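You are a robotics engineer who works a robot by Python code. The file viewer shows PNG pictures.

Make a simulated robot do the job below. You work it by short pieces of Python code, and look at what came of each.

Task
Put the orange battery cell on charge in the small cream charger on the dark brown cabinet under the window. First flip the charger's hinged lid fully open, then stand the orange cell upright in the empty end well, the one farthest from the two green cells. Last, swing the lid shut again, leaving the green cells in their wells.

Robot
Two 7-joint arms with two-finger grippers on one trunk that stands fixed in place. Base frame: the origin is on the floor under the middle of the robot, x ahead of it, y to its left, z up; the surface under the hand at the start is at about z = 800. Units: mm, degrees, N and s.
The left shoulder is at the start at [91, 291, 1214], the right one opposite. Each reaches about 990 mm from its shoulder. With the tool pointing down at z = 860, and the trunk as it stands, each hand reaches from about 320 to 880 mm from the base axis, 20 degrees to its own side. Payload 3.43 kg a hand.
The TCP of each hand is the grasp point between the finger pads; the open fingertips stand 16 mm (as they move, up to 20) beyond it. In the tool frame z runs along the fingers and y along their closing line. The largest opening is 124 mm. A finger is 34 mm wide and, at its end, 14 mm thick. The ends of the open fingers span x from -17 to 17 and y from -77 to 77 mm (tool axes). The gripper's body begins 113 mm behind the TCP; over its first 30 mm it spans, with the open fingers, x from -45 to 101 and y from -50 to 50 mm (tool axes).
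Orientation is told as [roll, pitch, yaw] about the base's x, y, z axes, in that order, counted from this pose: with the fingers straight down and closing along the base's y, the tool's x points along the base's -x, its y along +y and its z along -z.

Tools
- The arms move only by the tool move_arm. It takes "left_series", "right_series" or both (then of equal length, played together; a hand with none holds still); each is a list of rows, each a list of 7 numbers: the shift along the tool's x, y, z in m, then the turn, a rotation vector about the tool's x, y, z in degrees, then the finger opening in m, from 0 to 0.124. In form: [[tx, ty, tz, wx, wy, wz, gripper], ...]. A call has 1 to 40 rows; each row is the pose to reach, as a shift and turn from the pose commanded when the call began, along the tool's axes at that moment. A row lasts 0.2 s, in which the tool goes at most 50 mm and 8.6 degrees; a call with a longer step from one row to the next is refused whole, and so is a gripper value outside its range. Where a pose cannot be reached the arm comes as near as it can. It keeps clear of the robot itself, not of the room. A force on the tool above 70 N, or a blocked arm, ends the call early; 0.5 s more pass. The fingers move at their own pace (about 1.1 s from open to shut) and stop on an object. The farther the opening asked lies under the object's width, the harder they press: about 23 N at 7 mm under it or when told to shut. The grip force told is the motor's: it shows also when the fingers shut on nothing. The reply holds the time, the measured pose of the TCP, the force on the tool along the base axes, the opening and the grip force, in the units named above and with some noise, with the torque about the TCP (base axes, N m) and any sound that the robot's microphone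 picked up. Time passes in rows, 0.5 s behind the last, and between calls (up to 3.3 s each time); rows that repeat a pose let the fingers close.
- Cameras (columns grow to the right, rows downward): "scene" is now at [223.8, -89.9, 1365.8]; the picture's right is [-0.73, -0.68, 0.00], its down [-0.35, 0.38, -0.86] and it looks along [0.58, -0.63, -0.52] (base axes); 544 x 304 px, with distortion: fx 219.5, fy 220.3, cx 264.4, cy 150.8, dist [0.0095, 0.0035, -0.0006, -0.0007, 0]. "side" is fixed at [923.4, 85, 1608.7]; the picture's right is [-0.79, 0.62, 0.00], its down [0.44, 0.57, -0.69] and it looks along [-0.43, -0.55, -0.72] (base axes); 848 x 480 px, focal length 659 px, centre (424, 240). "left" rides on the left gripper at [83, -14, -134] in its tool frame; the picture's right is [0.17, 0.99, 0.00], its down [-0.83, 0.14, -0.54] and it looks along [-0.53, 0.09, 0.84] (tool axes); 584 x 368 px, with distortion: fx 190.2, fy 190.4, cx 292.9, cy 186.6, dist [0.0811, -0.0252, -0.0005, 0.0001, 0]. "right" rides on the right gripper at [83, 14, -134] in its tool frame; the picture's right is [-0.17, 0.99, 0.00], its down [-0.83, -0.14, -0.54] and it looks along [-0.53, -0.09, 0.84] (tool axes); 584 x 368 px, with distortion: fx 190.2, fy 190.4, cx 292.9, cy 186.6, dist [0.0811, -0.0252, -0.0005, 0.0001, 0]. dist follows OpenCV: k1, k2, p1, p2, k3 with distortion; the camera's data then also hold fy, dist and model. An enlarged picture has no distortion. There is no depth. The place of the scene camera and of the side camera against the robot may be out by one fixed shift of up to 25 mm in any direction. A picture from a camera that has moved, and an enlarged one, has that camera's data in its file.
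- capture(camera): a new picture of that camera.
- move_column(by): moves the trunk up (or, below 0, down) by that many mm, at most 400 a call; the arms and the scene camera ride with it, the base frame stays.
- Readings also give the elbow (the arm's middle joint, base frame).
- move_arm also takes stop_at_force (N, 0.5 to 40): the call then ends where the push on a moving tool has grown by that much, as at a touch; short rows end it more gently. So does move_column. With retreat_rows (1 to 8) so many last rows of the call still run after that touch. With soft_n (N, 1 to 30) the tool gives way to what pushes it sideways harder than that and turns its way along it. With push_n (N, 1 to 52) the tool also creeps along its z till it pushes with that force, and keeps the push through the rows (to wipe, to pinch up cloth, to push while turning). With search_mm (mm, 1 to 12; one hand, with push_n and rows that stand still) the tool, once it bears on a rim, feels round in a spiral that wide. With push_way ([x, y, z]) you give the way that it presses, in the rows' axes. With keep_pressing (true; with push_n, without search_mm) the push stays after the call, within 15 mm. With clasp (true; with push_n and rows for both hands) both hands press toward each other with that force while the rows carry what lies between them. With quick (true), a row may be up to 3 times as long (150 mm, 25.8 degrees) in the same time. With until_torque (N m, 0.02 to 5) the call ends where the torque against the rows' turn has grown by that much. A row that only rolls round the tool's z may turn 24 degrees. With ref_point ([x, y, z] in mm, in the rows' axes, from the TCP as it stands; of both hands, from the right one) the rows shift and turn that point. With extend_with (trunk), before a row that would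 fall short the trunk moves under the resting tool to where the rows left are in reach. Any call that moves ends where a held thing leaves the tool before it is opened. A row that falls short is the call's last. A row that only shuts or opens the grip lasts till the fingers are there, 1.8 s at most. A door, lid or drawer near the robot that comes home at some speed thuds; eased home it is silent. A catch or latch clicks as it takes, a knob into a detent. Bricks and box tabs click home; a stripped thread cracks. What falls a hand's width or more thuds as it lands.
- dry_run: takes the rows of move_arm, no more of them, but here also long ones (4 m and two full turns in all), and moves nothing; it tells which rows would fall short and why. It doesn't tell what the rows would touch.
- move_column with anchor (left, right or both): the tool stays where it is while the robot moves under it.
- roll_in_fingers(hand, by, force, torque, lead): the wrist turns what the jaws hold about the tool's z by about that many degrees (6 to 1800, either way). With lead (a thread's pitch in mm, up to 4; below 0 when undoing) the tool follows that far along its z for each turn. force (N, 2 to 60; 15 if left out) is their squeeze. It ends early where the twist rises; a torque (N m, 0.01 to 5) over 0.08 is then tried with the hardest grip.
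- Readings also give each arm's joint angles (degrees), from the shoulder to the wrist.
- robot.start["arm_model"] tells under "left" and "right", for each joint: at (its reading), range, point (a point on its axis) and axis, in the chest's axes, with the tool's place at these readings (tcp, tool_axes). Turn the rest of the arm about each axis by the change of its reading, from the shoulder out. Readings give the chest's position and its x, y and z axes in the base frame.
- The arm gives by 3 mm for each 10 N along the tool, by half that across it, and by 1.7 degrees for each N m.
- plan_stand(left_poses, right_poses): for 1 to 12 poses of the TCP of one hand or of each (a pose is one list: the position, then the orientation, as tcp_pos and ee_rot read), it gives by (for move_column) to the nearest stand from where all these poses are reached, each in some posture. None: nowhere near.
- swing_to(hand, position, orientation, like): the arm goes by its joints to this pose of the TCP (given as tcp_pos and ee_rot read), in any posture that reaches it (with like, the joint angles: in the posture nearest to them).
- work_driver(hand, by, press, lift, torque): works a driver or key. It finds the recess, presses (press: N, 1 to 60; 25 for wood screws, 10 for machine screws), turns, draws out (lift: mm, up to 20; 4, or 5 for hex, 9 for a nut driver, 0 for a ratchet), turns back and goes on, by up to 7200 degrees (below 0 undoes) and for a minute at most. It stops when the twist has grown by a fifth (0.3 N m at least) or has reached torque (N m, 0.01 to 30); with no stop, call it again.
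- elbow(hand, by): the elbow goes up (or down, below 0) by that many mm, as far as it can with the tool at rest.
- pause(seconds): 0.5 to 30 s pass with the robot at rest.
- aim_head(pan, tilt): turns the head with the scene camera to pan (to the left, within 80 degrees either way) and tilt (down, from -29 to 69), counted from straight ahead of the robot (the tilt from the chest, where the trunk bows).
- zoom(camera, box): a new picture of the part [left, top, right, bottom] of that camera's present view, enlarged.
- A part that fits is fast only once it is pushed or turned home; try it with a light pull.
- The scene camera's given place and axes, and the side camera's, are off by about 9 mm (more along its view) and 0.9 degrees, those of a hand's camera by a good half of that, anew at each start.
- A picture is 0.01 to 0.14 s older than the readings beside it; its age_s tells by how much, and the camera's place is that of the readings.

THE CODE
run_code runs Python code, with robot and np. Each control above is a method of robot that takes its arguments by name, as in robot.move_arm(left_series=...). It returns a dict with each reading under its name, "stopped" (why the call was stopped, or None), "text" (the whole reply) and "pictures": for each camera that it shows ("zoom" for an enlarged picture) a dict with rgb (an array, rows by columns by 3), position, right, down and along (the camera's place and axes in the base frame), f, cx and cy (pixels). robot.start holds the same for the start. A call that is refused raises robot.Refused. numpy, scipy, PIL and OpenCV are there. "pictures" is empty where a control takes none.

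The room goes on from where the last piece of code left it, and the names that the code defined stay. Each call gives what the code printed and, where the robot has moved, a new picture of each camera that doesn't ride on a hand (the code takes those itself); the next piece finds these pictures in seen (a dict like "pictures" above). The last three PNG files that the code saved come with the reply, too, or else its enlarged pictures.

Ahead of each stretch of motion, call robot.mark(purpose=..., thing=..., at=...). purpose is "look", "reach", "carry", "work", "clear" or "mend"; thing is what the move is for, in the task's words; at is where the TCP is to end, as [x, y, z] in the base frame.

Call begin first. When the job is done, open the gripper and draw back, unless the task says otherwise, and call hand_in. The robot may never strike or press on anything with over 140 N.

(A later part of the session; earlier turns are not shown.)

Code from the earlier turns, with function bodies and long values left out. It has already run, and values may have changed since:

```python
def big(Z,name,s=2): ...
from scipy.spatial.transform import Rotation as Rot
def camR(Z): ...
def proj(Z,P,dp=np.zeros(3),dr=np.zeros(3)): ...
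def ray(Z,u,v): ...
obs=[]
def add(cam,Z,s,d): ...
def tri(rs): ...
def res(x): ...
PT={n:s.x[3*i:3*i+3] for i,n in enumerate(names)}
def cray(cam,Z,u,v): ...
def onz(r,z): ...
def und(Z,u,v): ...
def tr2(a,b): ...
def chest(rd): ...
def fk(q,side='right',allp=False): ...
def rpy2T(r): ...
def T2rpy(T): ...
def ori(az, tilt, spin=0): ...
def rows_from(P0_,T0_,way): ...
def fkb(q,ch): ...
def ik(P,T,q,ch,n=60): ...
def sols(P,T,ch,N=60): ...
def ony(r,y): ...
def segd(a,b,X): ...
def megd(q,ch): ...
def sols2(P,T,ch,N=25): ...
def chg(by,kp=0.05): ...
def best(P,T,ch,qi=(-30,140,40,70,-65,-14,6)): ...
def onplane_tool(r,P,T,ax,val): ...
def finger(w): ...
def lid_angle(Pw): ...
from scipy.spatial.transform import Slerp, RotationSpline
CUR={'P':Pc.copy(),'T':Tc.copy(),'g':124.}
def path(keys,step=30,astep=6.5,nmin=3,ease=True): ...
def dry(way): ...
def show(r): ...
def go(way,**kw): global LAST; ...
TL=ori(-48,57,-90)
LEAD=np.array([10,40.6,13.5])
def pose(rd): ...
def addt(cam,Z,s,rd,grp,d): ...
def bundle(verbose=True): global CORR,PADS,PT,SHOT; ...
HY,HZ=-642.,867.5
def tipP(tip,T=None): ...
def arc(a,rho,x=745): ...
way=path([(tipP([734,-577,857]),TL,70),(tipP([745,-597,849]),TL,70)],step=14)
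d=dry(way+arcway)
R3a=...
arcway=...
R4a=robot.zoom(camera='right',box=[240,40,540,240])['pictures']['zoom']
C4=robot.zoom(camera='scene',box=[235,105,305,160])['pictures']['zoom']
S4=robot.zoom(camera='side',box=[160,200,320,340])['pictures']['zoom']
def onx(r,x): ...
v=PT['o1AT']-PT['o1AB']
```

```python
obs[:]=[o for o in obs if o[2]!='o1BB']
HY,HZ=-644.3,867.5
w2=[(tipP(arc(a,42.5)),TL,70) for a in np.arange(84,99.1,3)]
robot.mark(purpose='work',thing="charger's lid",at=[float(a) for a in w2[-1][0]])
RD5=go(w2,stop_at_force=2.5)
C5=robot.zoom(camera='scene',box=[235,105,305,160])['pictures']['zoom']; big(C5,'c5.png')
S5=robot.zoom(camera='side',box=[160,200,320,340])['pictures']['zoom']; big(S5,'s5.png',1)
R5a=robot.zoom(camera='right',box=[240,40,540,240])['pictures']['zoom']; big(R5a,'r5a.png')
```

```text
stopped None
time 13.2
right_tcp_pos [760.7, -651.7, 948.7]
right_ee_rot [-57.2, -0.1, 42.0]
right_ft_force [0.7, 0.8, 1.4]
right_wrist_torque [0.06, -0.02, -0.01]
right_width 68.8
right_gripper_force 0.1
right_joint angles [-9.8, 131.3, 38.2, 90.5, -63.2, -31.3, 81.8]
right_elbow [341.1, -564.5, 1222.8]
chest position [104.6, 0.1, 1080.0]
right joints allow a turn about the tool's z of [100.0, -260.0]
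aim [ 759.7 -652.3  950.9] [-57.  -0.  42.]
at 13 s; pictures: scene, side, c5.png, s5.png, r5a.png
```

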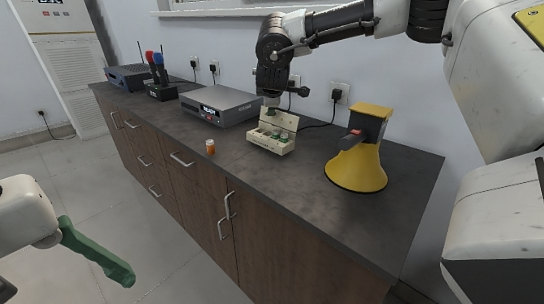

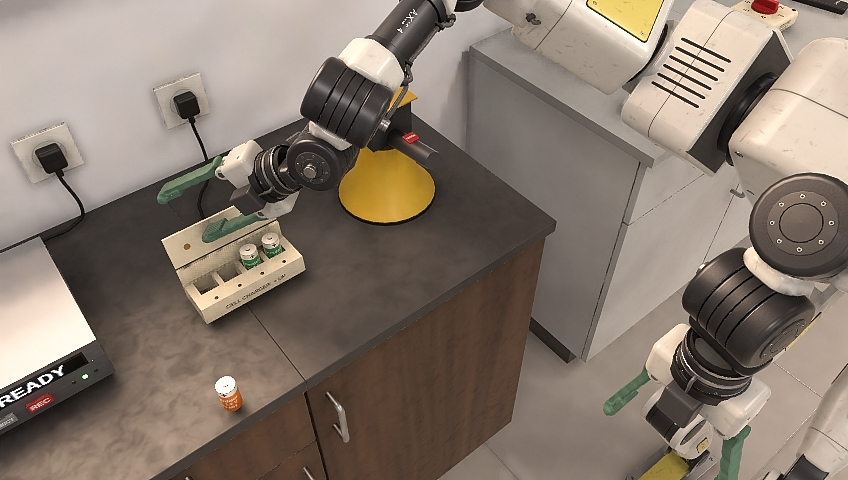

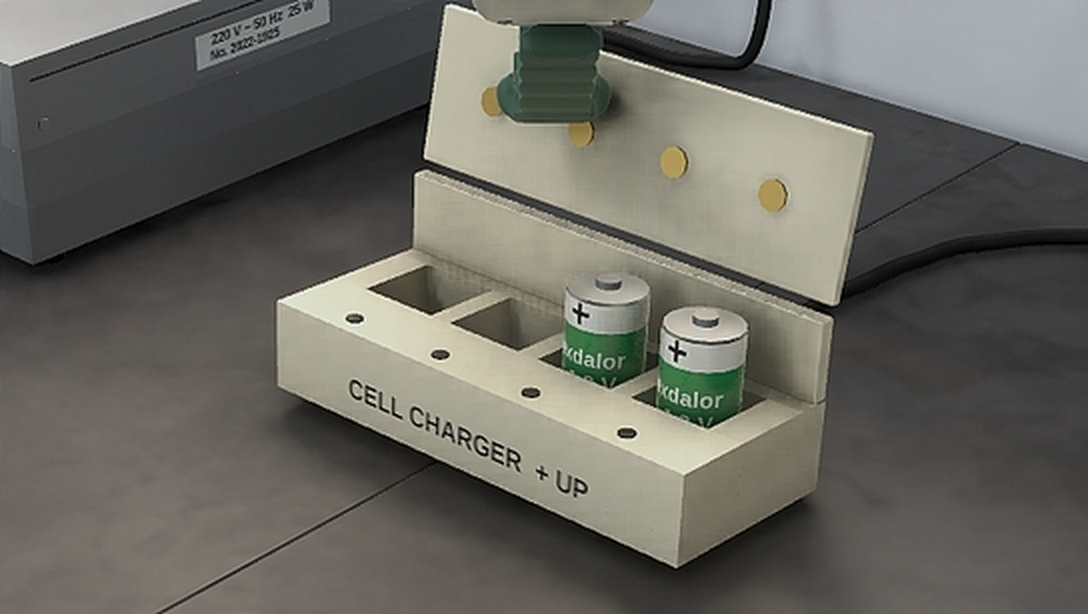

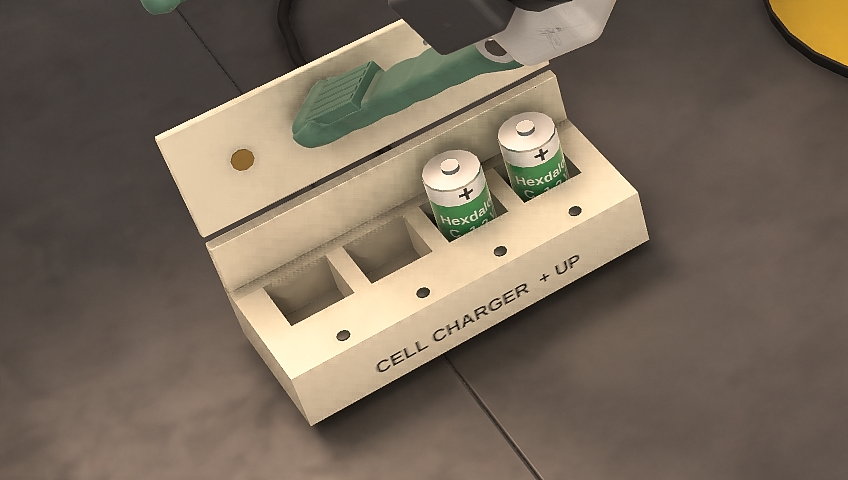

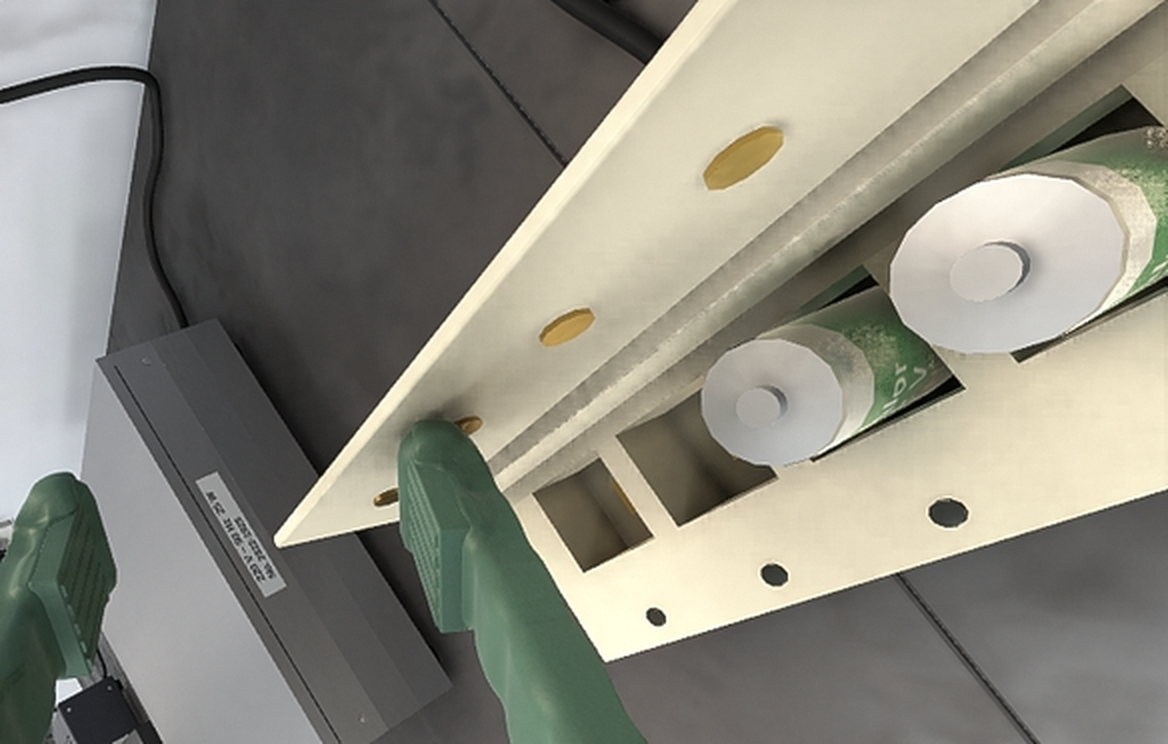

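```python
a=tri([cray('scene',C5,446/2,6/2),cray('side',S5,156,139),cray('right',R5a,280/2,548/2)]); b=onx(cray('scene',C5,424/2,157/2),812.4)
f=tri([cray('scene',C5,276/2,302/2),cray('side',S5,292,378),cray('right',R5a,607/2,662/2)])
print(a,b,np.degrees(np.arctan2(*(a-b)[[2,1]])),'front corner',f)
ch=chest(RD5)
for tilt in (20,25,30,35,40,50):
    print('tilt',tilt,'well',[round(best([784,-611,862],ori(az,tilt,180),ch)[0],1) for az in (-75,-70,-65,-60)],'above',[round(best([784,-611,895],ori(az,tilt,180),ch)[0],1) for az in (-75,-70,-65,-60)],'cell',[round(best([836,-436,847],ori(az,tilt,180),ch)[0]) for az in (-30,-15,0)])
for tilt in (25,30,35,45):
  for az in (-74,-70,-66,-62):
    Tg=ori(-15,tilt,180);Tw=ori(az,tilt,180)
    ks=[([762,-630,955],TL,70),([800,-450,920],Tg,60),([836,-436,847],Tg,60),([830,-445,900],Tg,20),([784,-605,900],Tw,20),([784,-611,862],Tw,20)]
    print(tilt,az,dry(ks)[:330])
```

```text
[ 812.1683586  -658.58572623  918.27564257] [ 812.4        -647.60907843  867.57551667] 102.21607739737216 front corner [ 812.16408893 -576.18069433  839.86367203]
tilt 20 well [np.float64(-12.1), np.float64(-9.0), np.float64(-5.5), np.float64(-1.9)] above [np.float64(-13.9), np.float64(-11.2), np.float64(-8.1), np.float64(-4.7)] cell [-6, -1, 1]
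tilt 25 well [np.float64(-8.9), np.float64(-3.1), np.float64(0.4), np.float64(3.1)] above [np.float64(-11.4), np.float64(-6.1), np.float64(-1.5), np.float64(1.4)] cell [-1, 3, 6]
tilt 30 well [np.float64(-3.8), np.float64(-0.2), np.float64(2.7), np.float64(5.4)] above [np.float64(-5.8), np.float64(-1.8), np.float64(1.3), np.float64(3.9)] cell [2, 7, 11]
tilt 35 well [np.float64(-2.4), np.float64(0.9), np.float64(3.8), np.float64(6.6)] above [np.float64(-3.7), np.float64(-0.4), np.float64(2.6), np.float64(5.4)] cell [4, 10, 15]
tilt 40 well [np.float64(-2.0), np.float64(1.2), np.float64(4.3), np.float64(7.3)] above [np.float64(-3.1), np.float64(0.1), np.float64(3.2), np.float64(6.1)] cell [6, 13, 18]
tilt 50 well [np.float64(-2.8), np.float64(0.5), np.float64(3.8), np.float64(7.2)] above [np.float64(-3.6), np.float64(-0.4), np.float64(2.9), np.float64(6.2)] cell [9, 18, 23]
25 -74 right hand would fall short: row 5, 6 (row 5: joint 2, 5 at its end (1 is at the shoulder); short by 40.0 mm and 15.0 degrees; another posture of the arm reaches the last pose; with extend_with the robot looks for a place from which the rows are in reach)
25 -70 right hand would fall short: row 5, 6 (row 5: joint 2, 5 at its end (1 is at the shoulder); short by 23.0 mm and 8.0 degrees; another posture of the arm reaches the last pose; with extend_with the robot looks for a place from which the rows are in reach)
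25 -66 right hand would fall short: row 5 (row 5: joint 2, 5 at its end (1 is at the shoulder); short by 12.0 mm and 4.0 degrees; another posture of the arm reaches the last pose; with extend_with the robot looks for a place from which the rows are in reach)
25 -62 every row is in reach
30 -74 right hand would fall short: row 5, 6 (row 5: joint 2, 5 at its end (1 is at the shoulder); short by 27.0 mm and 10.0 degrees; another posture of the arm reaches the last pose; with extend_with the robot looks for a place from which the rows are in reach)
30 -70 right hand would fall short: row 5 (row 5: joint 2, 5 at its end (1 is at the shoulder); short by 11.0 mm and 4.0 degrees; another posture of the arm reaches the last pose; with extend_with the robot looks for a place from which the rows are in reach)
30 -66 every row is in reach
30 -62 every row is in reach
35 -74 right hand would fall short: row 5, 6 (row 5: joint 2, 5 at its end (1 is at the shoulder); short by 19.0 mm and 7.0 degrees; another posture of the arm reaches the last pose; with extend_with the robot looks for a place from which the rows are in reach)
35 -70 every row is in reach
35 -66 every row is in reach
35 -62 every row is in reach
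45 -74 right hand would fall short: row 5, 6 (row 5: joint 2, 5 at its end (1 is at the shoulder); short by 17.0 mm and 7.0 degrees; another posture of the arm reaches the last pose; with extend_with the robot looks for a place from which the rows are in reach)
45 -70 every row is in reach
45 -66 every row is in reach
45 -62 every row is in reach
at 13 s; pictures: scene, side
```

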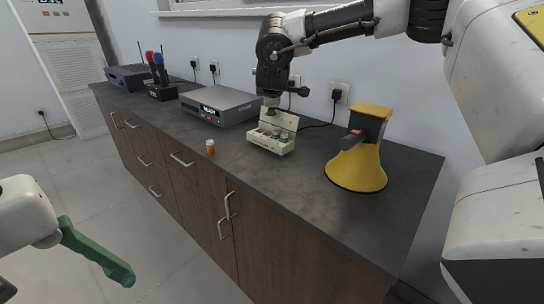

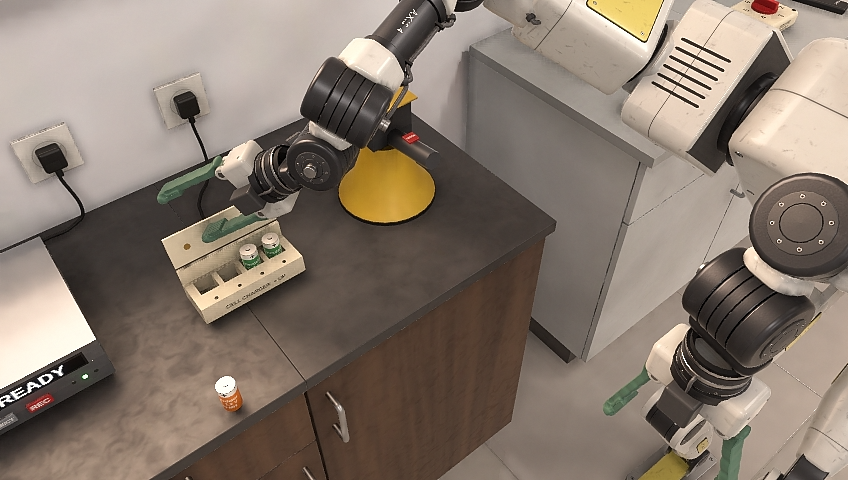

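```python
TILT=38; TG=ori(-22,TILT,180); CON=np.array([5,0,11.])
cell=np.array([843.1,-437.8,839.]); PG=cell-TG@CON; PGpre=PG-50*TG[:,2]
P_=CUR['P'].copy()
w_a=[(P_+[0,dy,dz],TL,70) for dy,dz in [(3,0),(6,0.3),(11,0.6),(20,1)]]
sv=dict(CUR); CUR['P']=w_a[-1][0]
Tm=Slerp([0,1],Rot.from_matrix([TL,TG]))
w_b=path([([764,-600,955],Tm(0.12).as_matrix(),70),([782,-490,935],Tm(0.7).as_matrix(),62),(PGpre-12*TG[:,2],TG,60)],step=25,astep=7.5,ease=False)
w_b+=[(PGpre-4*TG[:,2],TG,60),(PGpre,TG,60)]
CUR.update(sv); way=w_a+w_b
d=dry(way+[(PG,TG,60)]); print(len(way),d,PG,PGpre)
for P,T,g in way:
    F=finger(g+6)[0]; H=np.vstack([F,F*[1,-1,1]])@T.T+P
    print(P.round(0),H[:,2].min().round(0),H[H[:,2]<925][:,1].min().round(0),end='; ')
if 'every row' in d:
    robot.mark(purpose='reach',thing='orange battery cell',at=[float(a) for a in PG])
    RD6=go(way)
    R6=robot.capture(camera='right')['pictures']['right']; big(R6,'r6.png')
    R6a=robot.zoom(camera='right',box=[215,120,395,250])['pictures']['zoom']; big(R6a,'r6a.png')
    C6=robot.zoom(camera='scene',box=[235,105,305,160])['pictures']['zoom']; big(C6,'c6.png')
```

```text
21 every row is in reach [ 833.16770058 -433.78709055  844.58981091] [ 804.62613159 -422.25554815  883.99034859]
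[ 760. -649.  951.] 900.0 -653.0; [ 760. -646.  951.] 900.0 -650.0; [ 760. -641.  951.] 900.0 -645.0; [ 760. -632.  952.] 901.0 -636.0; [ 762. -614.  954.] 903.0 -622.0; [ 764. -597.  955.] 903.0 -610.0; [ 767. -583.  955.] 903.0 -600.0; [ 769. -569.  953.] 903.0 -591.0; [ 770. -557.  952.] 903.0 -583.0; [ 772. -545.  950.] 902.0 -575.0; [ 774. -534.  947.] 902.0 -567.0; [ 776. -522.  944.] 901.0 -559.0; [ 778. -510.  941.] 900.0 -550.0; [ 781. -497.  937.] 899.0 -539.0; [ 783. -483.  933.] 897.0 -527.0; [ 787. -468.  925.] 893.0 -514.0; [ 790. -452.  916.] 887.0 -500.0; [ 794. -436.  905.] 878.0 -485.0; [ 798. -419.  893.] 870.0 -469.0; [ 802. -421.  887.] 863.0 -471.0; [ 805. -422.  884.] 860.0 -472.0; stopped None
time 17.7
right_tcp_pos [805.1, -423.5, 882.0]
right_ee_rot [0.0, 38.2, 158.2]
right_ft_force [0.2, 0.6, -0.2]
right_wrist_torque [-0.01, 0.01, -0.01]
right_width 59.6
right_gripper_force 0.0
right_joint angles [-19.5, 142.2, 51.4, 89.9, -58.9, -12.2, -18.9]
right_elbow [405.8, -507.8, 1214.0]
chest position [104.7, -0.0, 1079.5]
right joints allow a turn about the tool's z of [200.0, -150.0]
aim [ 804.6 -422.3  884. ] [  0.  38. 158.]
at 18 s; pictures: scene, side, r6.png, r6a.png, c6.png
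```

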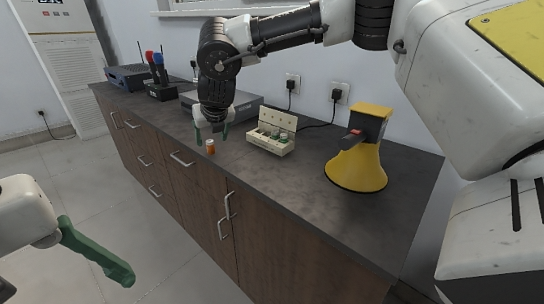

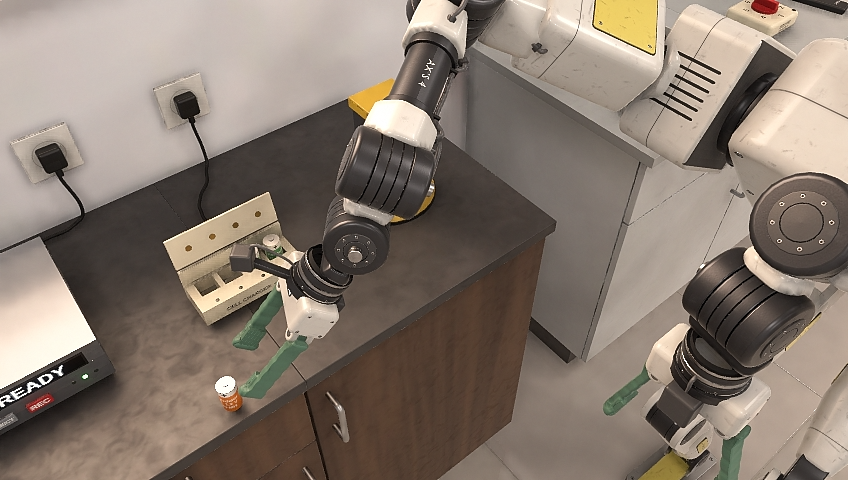

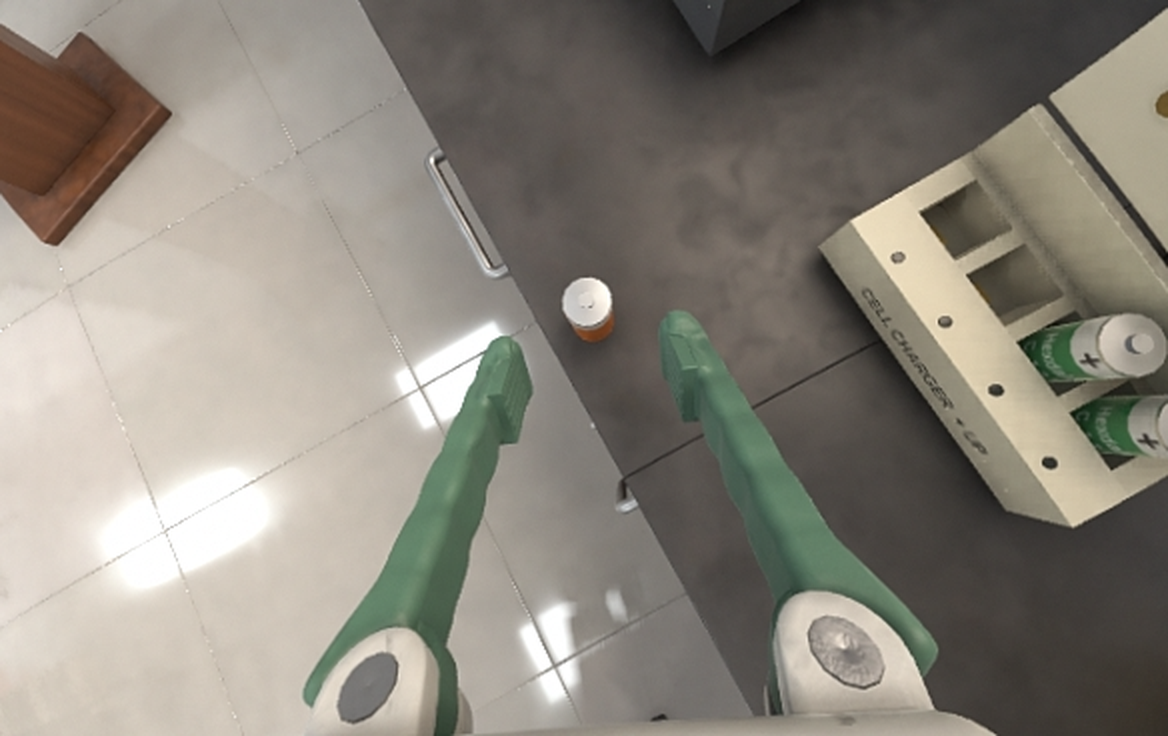

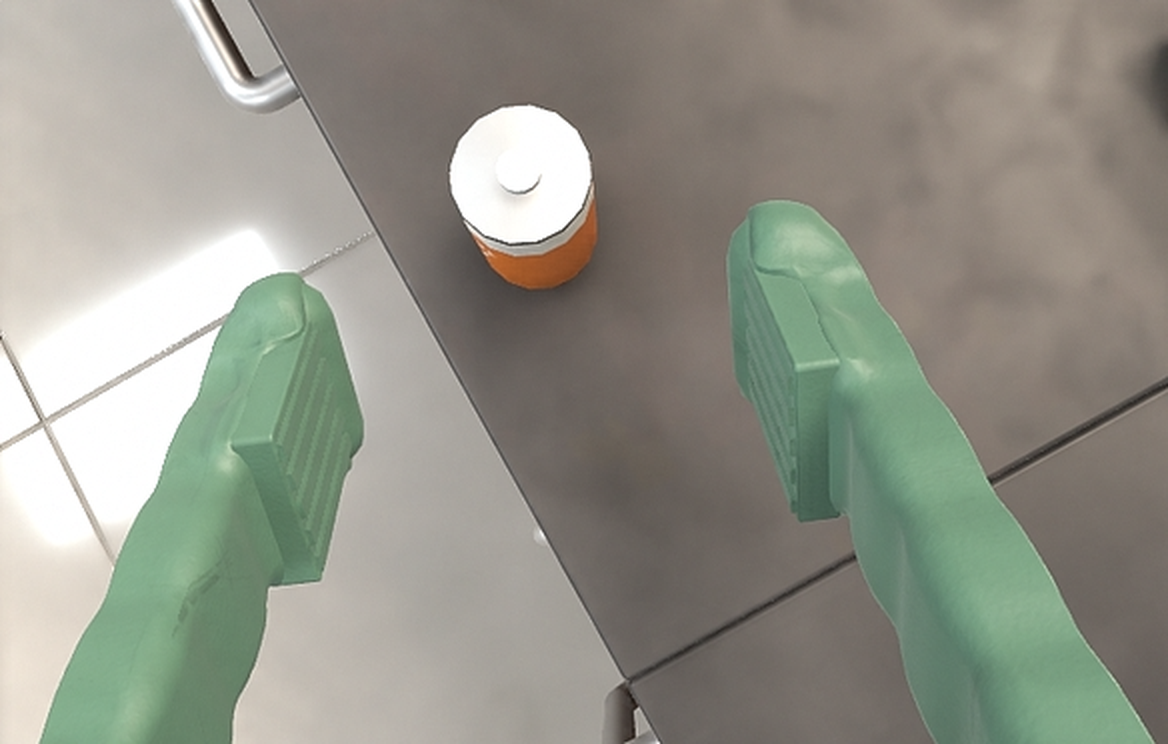

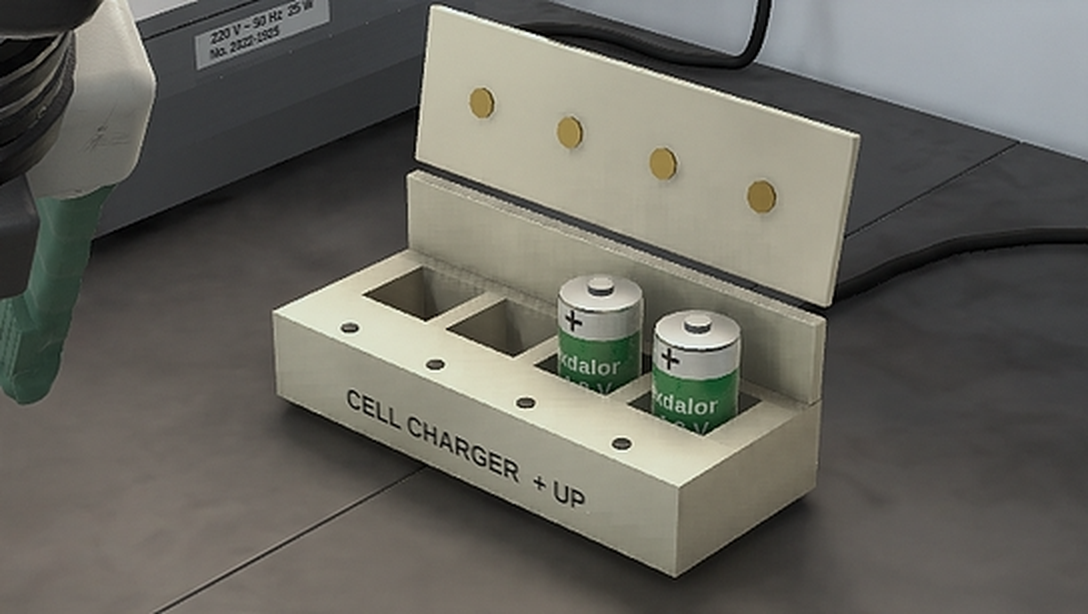

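```python
R6b=robot.zoom(camera='right',box=[400,45,584,270])['pictures']['zoom']; big(R6b,'r6b.png')
S6=robot.zoom(camera='side',box=[195,305,305,420])['pictures']['zoom']; big(S6,'s6.png',2)
S6b=robot.zoom(camera='side',box=[160,200,320,340])['pictures']['zoom']; big(S6b,'s6b.png',1)
print(R6['position'],R6a['position'],R6b['position'])
```

```text
[ 782.9 -428.3 1039.3] [ 782.9 -428.3 1039.3] [ 782.9 -428.3 1039.3]
at 18 s; pictures: r6b.png, s6.png, s6b.png
```

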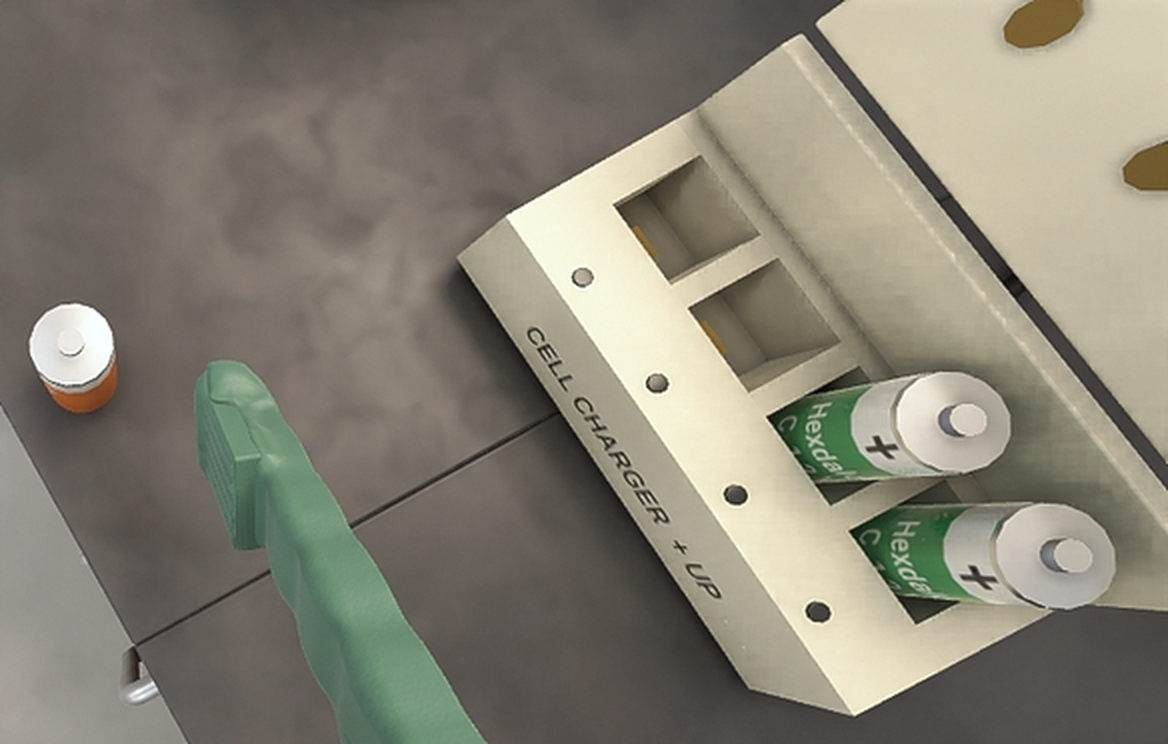

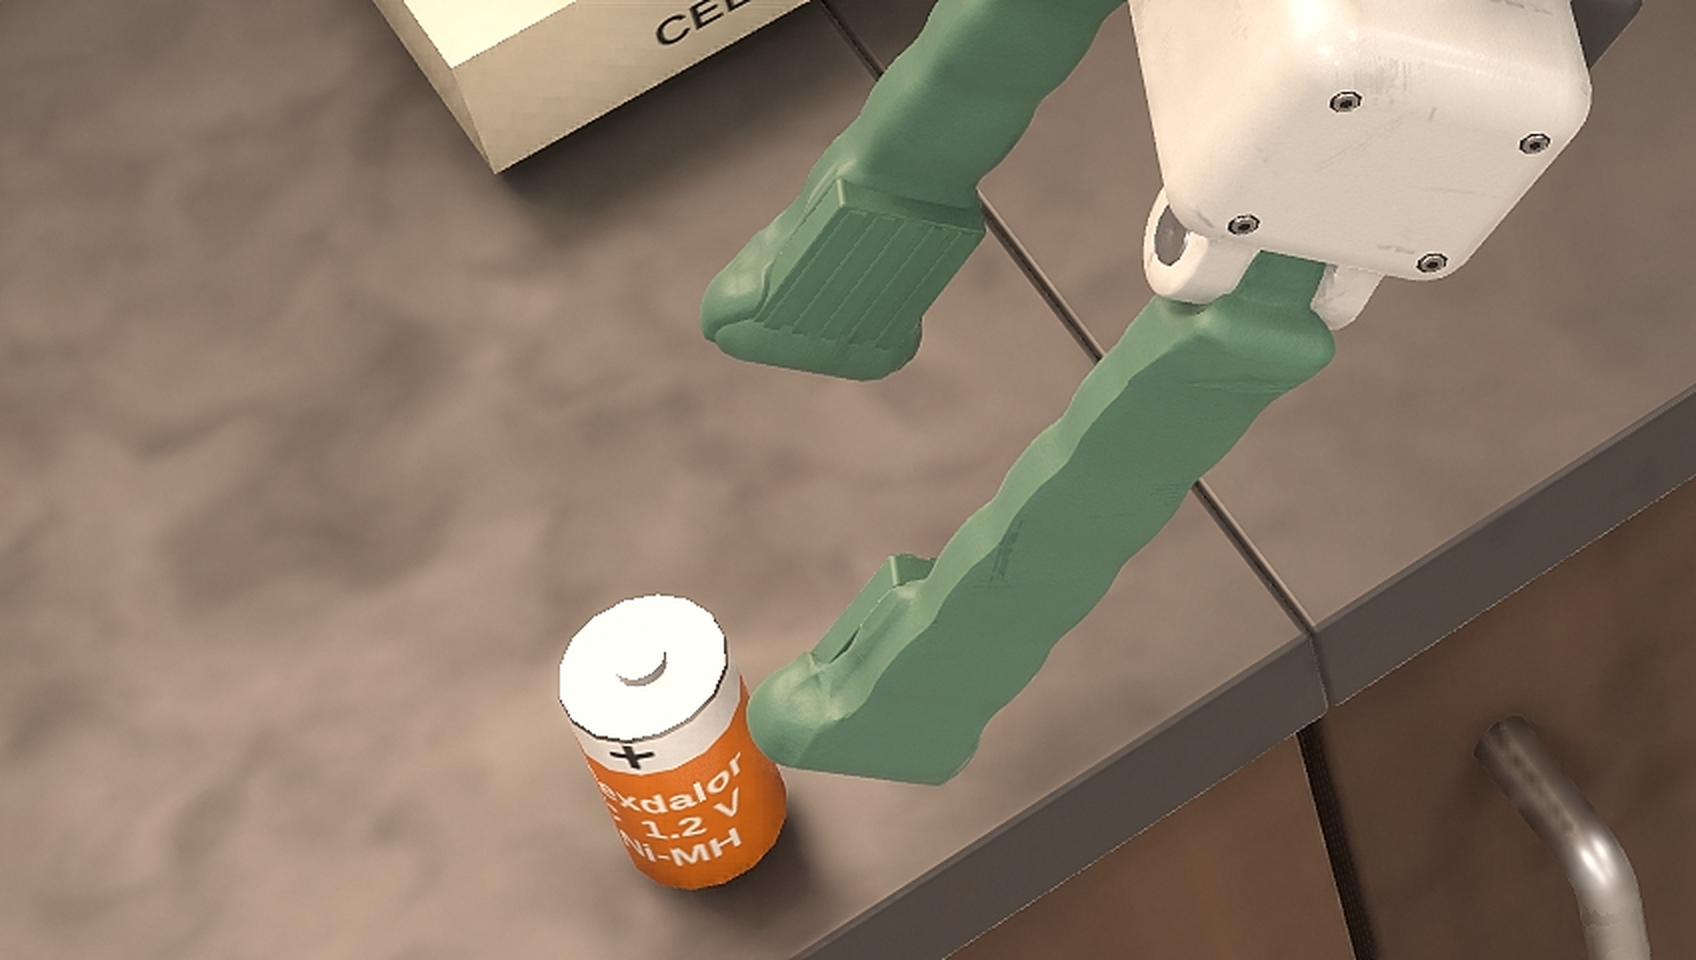

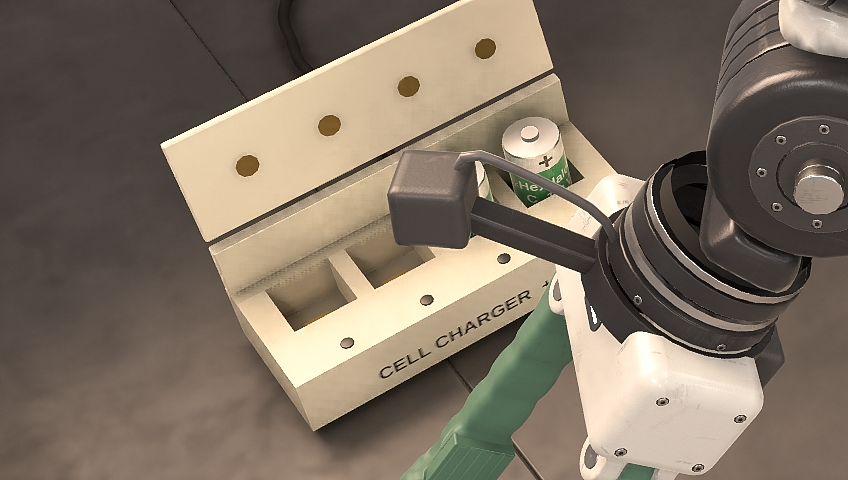

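```python
add('right',R6a,2,dict(nub=(518,171)))
add('right',R6b,2,dict(nub=(70,341),L1=(582,277),L2=(657,383),L3=(735.5,494.5),L4=(818.5,611.5),tAF=(506,215),bAF=(457,259),bBF=(749,688),tBF=(853,716),w1AF=(613,206),w1BF=(670,283),w1AK=(701,154),w1BK=(761,235),w4BF=(917,625),g3=(969,419),g4=(1074,555),o2AB=(816,23)))
add('scene',C6,2,dict(o2AT=(430,7),o2AB=(416,158)))
add('side',S6b,1,dict(o2AT=(161,146),o2AB=(208,243)))
add('side',S6,2,dict(nub=(641,657),tAF=(453,68),bAF=(497,175)))
addt('right',R6a,2,RD6,'p60',{(1,1):(797,365),(-1,1):(799,521),(1,-1):(272,442),(-1,-1):(321,580)})
addt('side',S6,2,RD6,'p60',{(1,1):(840,206),(-1,1):(984,230),(1,-1):(891,556)})
bundle()
v=PT['o2AT']-PT['o2AB']; print('angle',np.degrees(np.arctan2(v[2],v[1])))
p,T=pose(RD6)
for nm,(u,v),yv in [('padbot',(760,320),30),('padbot2',(897,350),30),('tip edge',(745,362),33),('tip edge2',(870,380),33),('side',(701,322),36),('tip outer',(783,765),-39),('tip outer2',(938,785),-39),('side2',(748,715),-36)]:
    print(nm,onplane_tool(cray('side',S6,u/2,v/2),p,T,1,yv).round(1))
```

```text
L1 [ 785.5 -583.   835.6] [0.6 0.5 0.7]
L2 [ 747.5 -582.9  835.5] [0.5 0.5 0.7]
L3 [ 709.6 -582.9  835.4] [0.5 0.5 0.7]
L4 [ 671.6 -582.9  835.3] [0.5 0.5 0.7]
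bAF [ 813.3 -574.9  804.1] [0.7 0.6 0.8]
bBF [ 643.7 -574.7  803.8] [0.5 0.6 0.8]
bBK [ 643.7 -645.1  803. ] [0.9 0.9 1.2]
g3 [ 709.4 -618.1  863. ] [0.5 0.6 0.7]
g4 [ 671.4 -617.8  863. ] [0.5 0.6 0.7]
lAF [ 813.1 -592.2  868.3] [0.7 0.6 0.7]
lAK [ 813.  -644.7  868.4] [0.7 0.7 0.7]
lBF [ 643.7 -592.   867.6] [0.5 0.6 0.8]
lBK [ 643.4 -644.4  867.6] [0.6 0.7 0.9]
nub [ 843.6 -438.   850.3] [0.6 0.4 0.7]
o1AB [ 812.8 -643.1  867.1] [0.7 0.9 1. ]
o1AT [ 813.3 -645.2  919.5] [0.7 0.7 0.7]
o2AB [ 812.8 -643.1  867.5] [0.7 1.  0.9]
o2AT [ 813.4 -653.5  919. ] [0.7 1.2 1.3]
tAF [ 813.3 -574.9  835.4] [0.6 0.5 0.7]
tBF [ 643.6 -574.8  834.7] [0.4 0.6 0.8]
tBK [ 644.4 -645.5  833.6] [1.  1.  1.4]
w1AF [ 800.5 -603.3  835.1] [0.6 0.6 0.7]
w1AK [ 800.2 -632.5  835.2] [0.7 0.7 0.9]
w1BF [ 770.9 -603.4  835. ] [0.6 0.6 0.8]
w1BK [ 770.5 -631.2  836.4] [0.6 0.7 0.9]
w4BF [ 656.6 -602.9  835. ] [0.5 0.6 0.8]
side [-2.64 -1.46 10.4   0.76 -0.2  -0.57]
scene [-7.77 10.79  8.36  0.14 -0.2  -0.73]
right [-3.58 -2.8  -1.31 -0.04 -0.44  0.23]
left [ 1.47 -0.93 -0.36 -0.07 -0.51 -0.25]
{'p124': array([ 12.5,  57.2, -21.4]), 'p60': array([ 12.1,  32.5, -23. ]), 'p69': array([ 12.5,  36.4, -21.8])} rms 0.5796058104188868 max 3.527993284212751
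[array([-0.04, -0.02,  0.03, -0.  ,  0.  , -0.02]), array([-0.22,  0.03,  1.06, -0.01,  0.07, -0.01]), array([-0.05, -0.13, -0.15, -0.03, -0.01,  0.06]), array([ 0.53,  0.59, -0.09,  0.05, -0.05, -0.  ]), array([-0.35, -0.28,  0.14, -0.02,  0.04,  0.02]), array([ 0.1 ,  0.22, -0.21,  0.04, -0.04, -0.01])]
angle 101.4340039724773
padbot [12.6 30.   3.3]
padbot2 [-11.6  30.    4.8]
tip edge [ 7.9 33.  17.1]
tip edge2 [-13.4  33.   16.4]
side [17. 36. 13.]
tip outer [  8.  -39.   20.9]
tip outer2 [-17.7 -39.   21.2]
side2 [ 16.8 -36.   14. ]
at 18 s; pictures: none, as the robot has not moved
```

```python
OFF=np.array([0.6,-0.6,-1.5])
CON=np.array([4.5,0,11.5])
cell=np.array([843.6,-438.0,838.3]); PG=cell-TG@CON
way=path([(PG-OFF,TG,46)],step=14)
robot.mark(purpose='reach',thing='orange battery cell',at=[float(a) for a in PG])
r=go(way); p,T=pose(r); e=T.T@(cell-p); print('contact in tool',e.round(1))
if np.abs(e-CON).max()<1.8:
    RD7=go([(CUR['P'],TG,18),(CUR['P'],TG,18)])
R7a=robot.zoom(camera='right',box=[245,140,355,225])['pictures']['zoom']; big(R7a,'r7a.png')
S7=robot.zoom(camera='side',box=[185,345,285,425])['pictures']['zoom']; big(S7,'s7.png',1)
L7=robot.capture(camera='left')['pictures']['left']; big(L7,'l7.png')
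```

```text
stopped None
time 19.2
right_tcp_pos [833.4, -433.4, 844.2]
right_ee_rot [0.2, 38.0, 158.0]
right_ft_force [0.8, 0.0, 0.5]
right_wrist_torque [0.02, 0.01, -0.01]
right_width 46.9
right_gripper_force 0.0
right_joint angles [-26.0, 143.7, 52.2, 82.0, -54.9, -12.5, -23.4]
right_elbow [422.3, -497.1, 1183.8]
chest position [105.7, -0.7, 1081.4]
right joints allow a turn about the tool's z of [210.0, -150.0]
aim [ 833.1 -433.4  846.1] [  0.  38. 158.]
contact in tool [ 5.2  0.4 11.5]
stopped None
time 20.5
right_tcp_pos [833.4, -433.3, 844.3]
right_ee_rot [0.2, 38.0, 158.0]
right_ft_force [-1.0, -0.1, 0.0]
right_wrist_torque [0.05, 0.01, 0.03]
right_width 25.8
right_gripper_force 22.3
right_joint angles [-26.0, 143.7, 52.2, 82.1, -54.8, -12.6, -23.4]
right_elbow [424.5, -499.8, 1180.0]
chest position [105.7, -0.7, 1081.4]
left_mean force [0.06, 0.22, 0.18]
right_mean force [0.12, -0.24, 0.05]
right joints allow a turn about the tool's z of [210.0, -150.0]
aim [ 833.1 -433.4  846.1] [  0.  38. 158.]
at 21 s; pictures: scene, side, r7a.png, s7.png, l7.png
```

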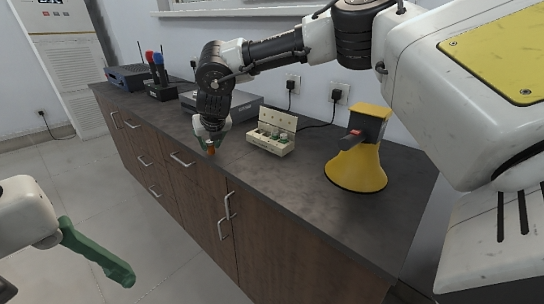

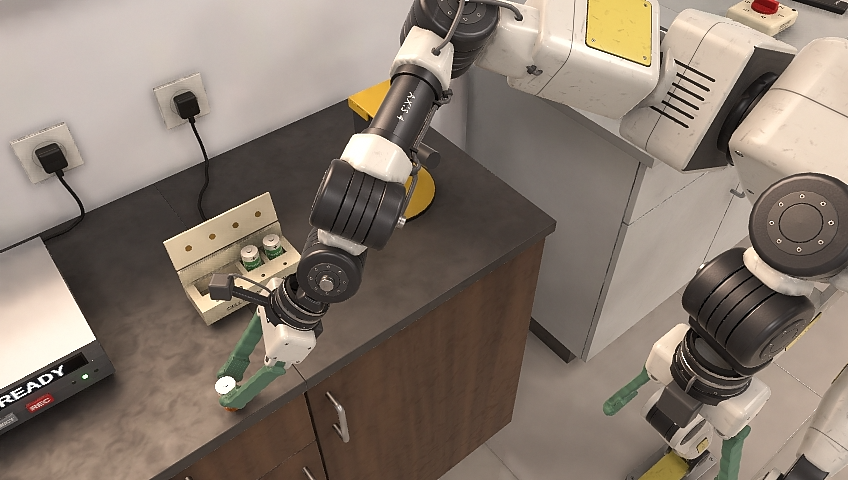

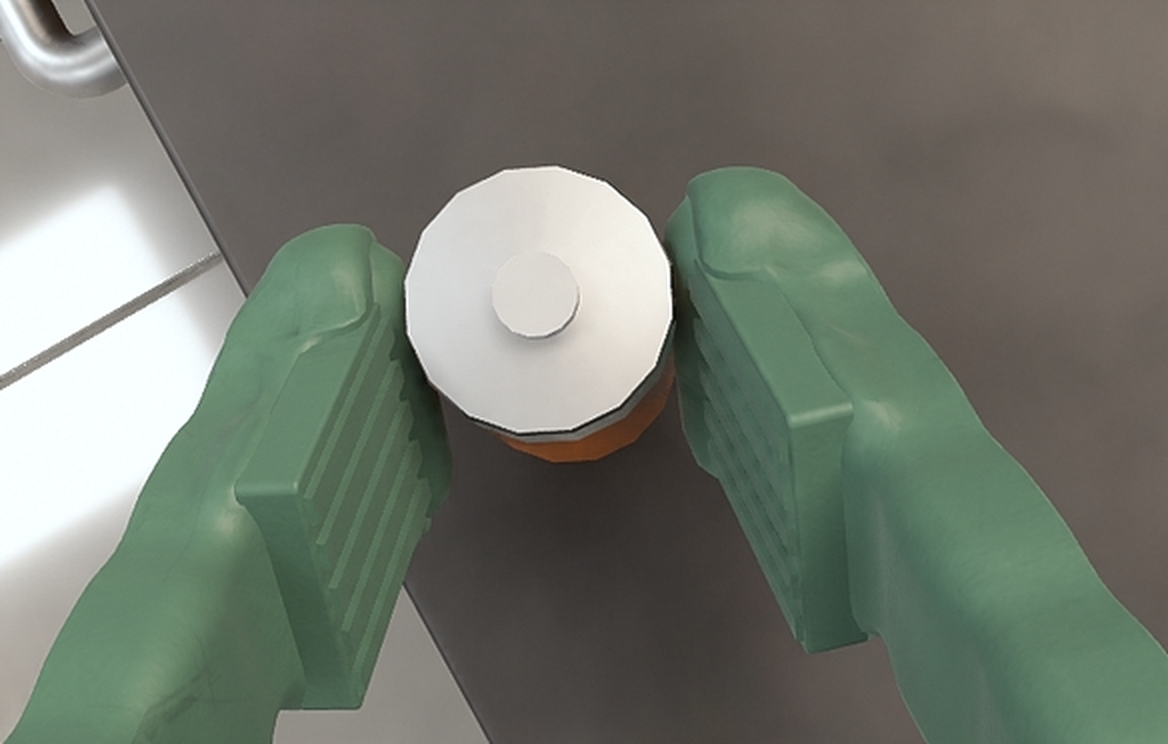

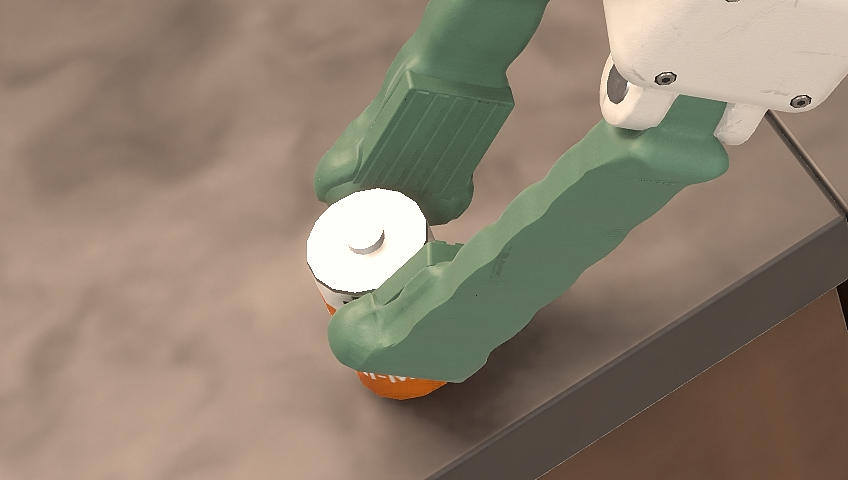

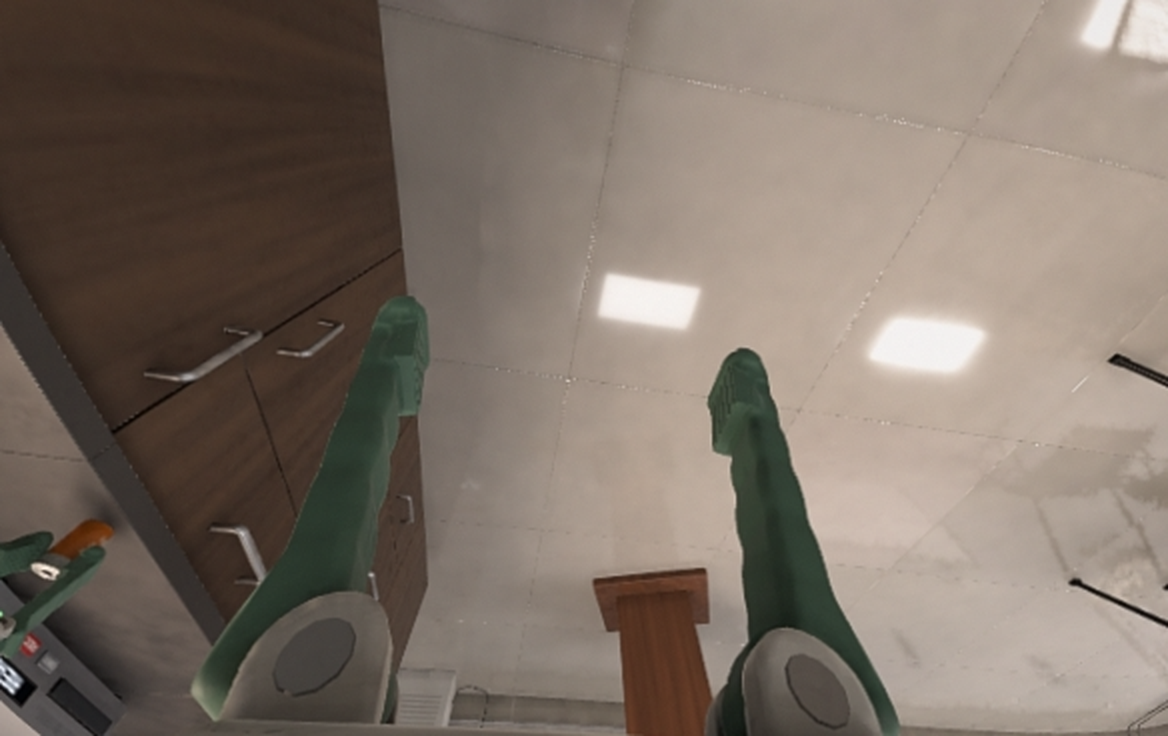

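```python
p7,T7=pose(RD7)
nub7=tri([cray('right',R7a,535/2,293/2),cray('side',S7,365,233)]); print('nub',nub7,'bottom',onz(cray('right',R7a,571/2,360/2),800.5))
NUBT=T7.T@(nub7-p7); print('nub in tool',NUBT)
outl=np.array([onz(cray('right',R7a,u/2,v/2),843)-nub7 for u,v in [(692,180),(712,169),(748,167),(775,173),(795,186),(832,226),(862,272),(900,322)]])
for az in (-66,-68,-70,-72):
    o=Rot.from_euler('z',az+22,degrees=True).apply(outl); print(az,o[:,1].round(1))
print('wall',onx(cray('right',R6b,693/2,110/2),813),onx(cray('right',R6b,785/2,42/2),813),onx(cray('scene',C6,407/2,175/2),813))
WELL=np.array([785.5,-617.9])
for az in (-68,-69,-70,-71,-72):
    TW=ori(az,TILT,180); PW=np.array([*WELL,863.5])-TW@NUBT
    Tm=Slerp([0,1],Rot.from_matrix([TG,TW]))
    way=path([(CUR['P']+[-2,-3,30],TG,18),([812,-505,897],Tm(0.4).as_matrix(),18),(PW+[2,14,36],Tm(0.95).as_matrix(),18),(PW+[0,0,29]-OFF,TW,18)],step=20,astep=6)
    print(az,PW.round(1),len(way),dry(way+[(PW-OFF,TW,18)])[:140], round(best(PW+[0,0,29],TW,chest(RD7))[0],1))
```

```text
nub [ 843.3245816  -438.29313659  850.01387094] bottom [ 842.53890106 -438.22877843  800.5       ]
nub in tool [12.24295977  0.90365816  2.31741067]
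-66 [-15.5 -17.1 -18.2 -18.3 -17.6 -14.8 -11.2  -7.5]
-68 [-15.1 -16.6 -17.6 -17.7 -16.9 -13.9 -10.2  -6.4]
-70 [-14.7 -16.2 -17.1 -17.  -16.1 -13.   -9.2  -5.2]
-72 [-14.3 -15.7 -16.5 -16.3 -15.4 -12.1  -8.1  -4. ]
wall [ 813.         -633.11469269  840.67132911] [ 813.         -633.90850189  867.56417402] [ 813.         -639.27058157  862.68467554]
-68 [ 782.2 -607.3  857.8] 13 every row is in reach 1.6
-69 [ 782.4 -607.2  857.8] 13 every row is in reach 1.0
-70 [ 782.6 -607.2  857.8] 13 every row is in reach 0.4
-71 [ 782.7 -607.1  857.8] 13 every row is in reach -0.3
-72 [ 782.9 -607.1  857.8] 13 right hand would fall short: row 12, 13 (row 12: joint 2, 5 at its end (1 is at the shoulder); short by 11.0 mm and 3.0 degrees; another pos -0.9
at 21 s; pictures: scene, side
```

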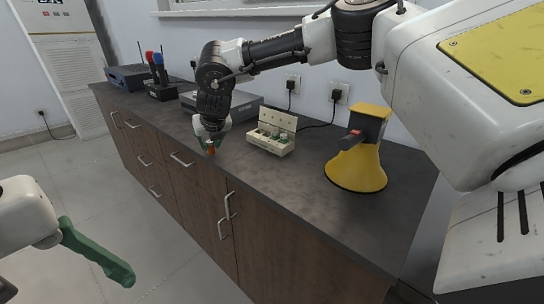

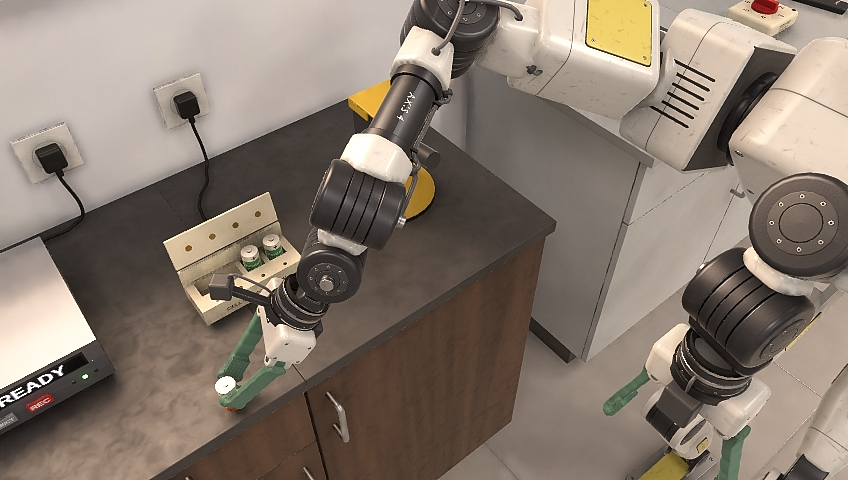

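```python
TW=ori(-68,TILT,180); PW=np.array([*WELL,863.5])-TW@NUBT
Tm=Slerp([0,1],Rot.from_matrix([TG,TW]))
OFF=np.array([0.5,-0.2,-1.5])
way=path([(CUR['P']+[-2,-3,30],TG,18),([812,-505,897],Tm(0.4).as_matrix(),18),(PW+[2,14,36],Tm(0.95).as_matrix(),18),(PW+[0,0.5,29]-OFF,TW,18)],step=17,astep=5)
d=dry(way); print(len(way),d)
if 'every row' in d:
    robot.mark(purpose='carry',thing='orange battery cell',at=[float(a) for a in PW])
    RD8=go(way)
    R8a=robot.zoom(camera='right',box=[230,130,380,240])['pictures']['zoom']; big(R8a,'r8a.png')
    S8=robot.zoom(camera='side',box=[160,235,270,330])['pictures']['zoom']; big(S8,'s8.png',2)
    C8=robot.zoom(camera='scene',box=[232,108,292,153])['pictures']['zoom']; big(C8,'c8.png')
```

```text
15 every row is in reach
stopped None
time 24.0
right_tcp_pos [782.4, -606.9, 886.2]
right_ee_rot [-0.3, 38.2, 112.0]
right_ft_force [-0.1, -1.0, -1.2]
right_wrist_torque [0.02, -0.02, 0.02]
right_width 25.8
right_gripper_force 22.8
right_joint angles [-28.4, 146.4, 54.4, 57.7, -79.4, -10.7, -1.2]
right_elbow [435.3, -481.4, 1175.7]
chest position [105.6, -0.9, 1081.5]
right joints allow a turn about the tool's z of [170.0, -170.0]
aim [ 781.7 -606.6  888.3] [  0.  38. 112.]
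at 24 s; pictures: scene, side, r8a.png, s8.png, c8.png
```

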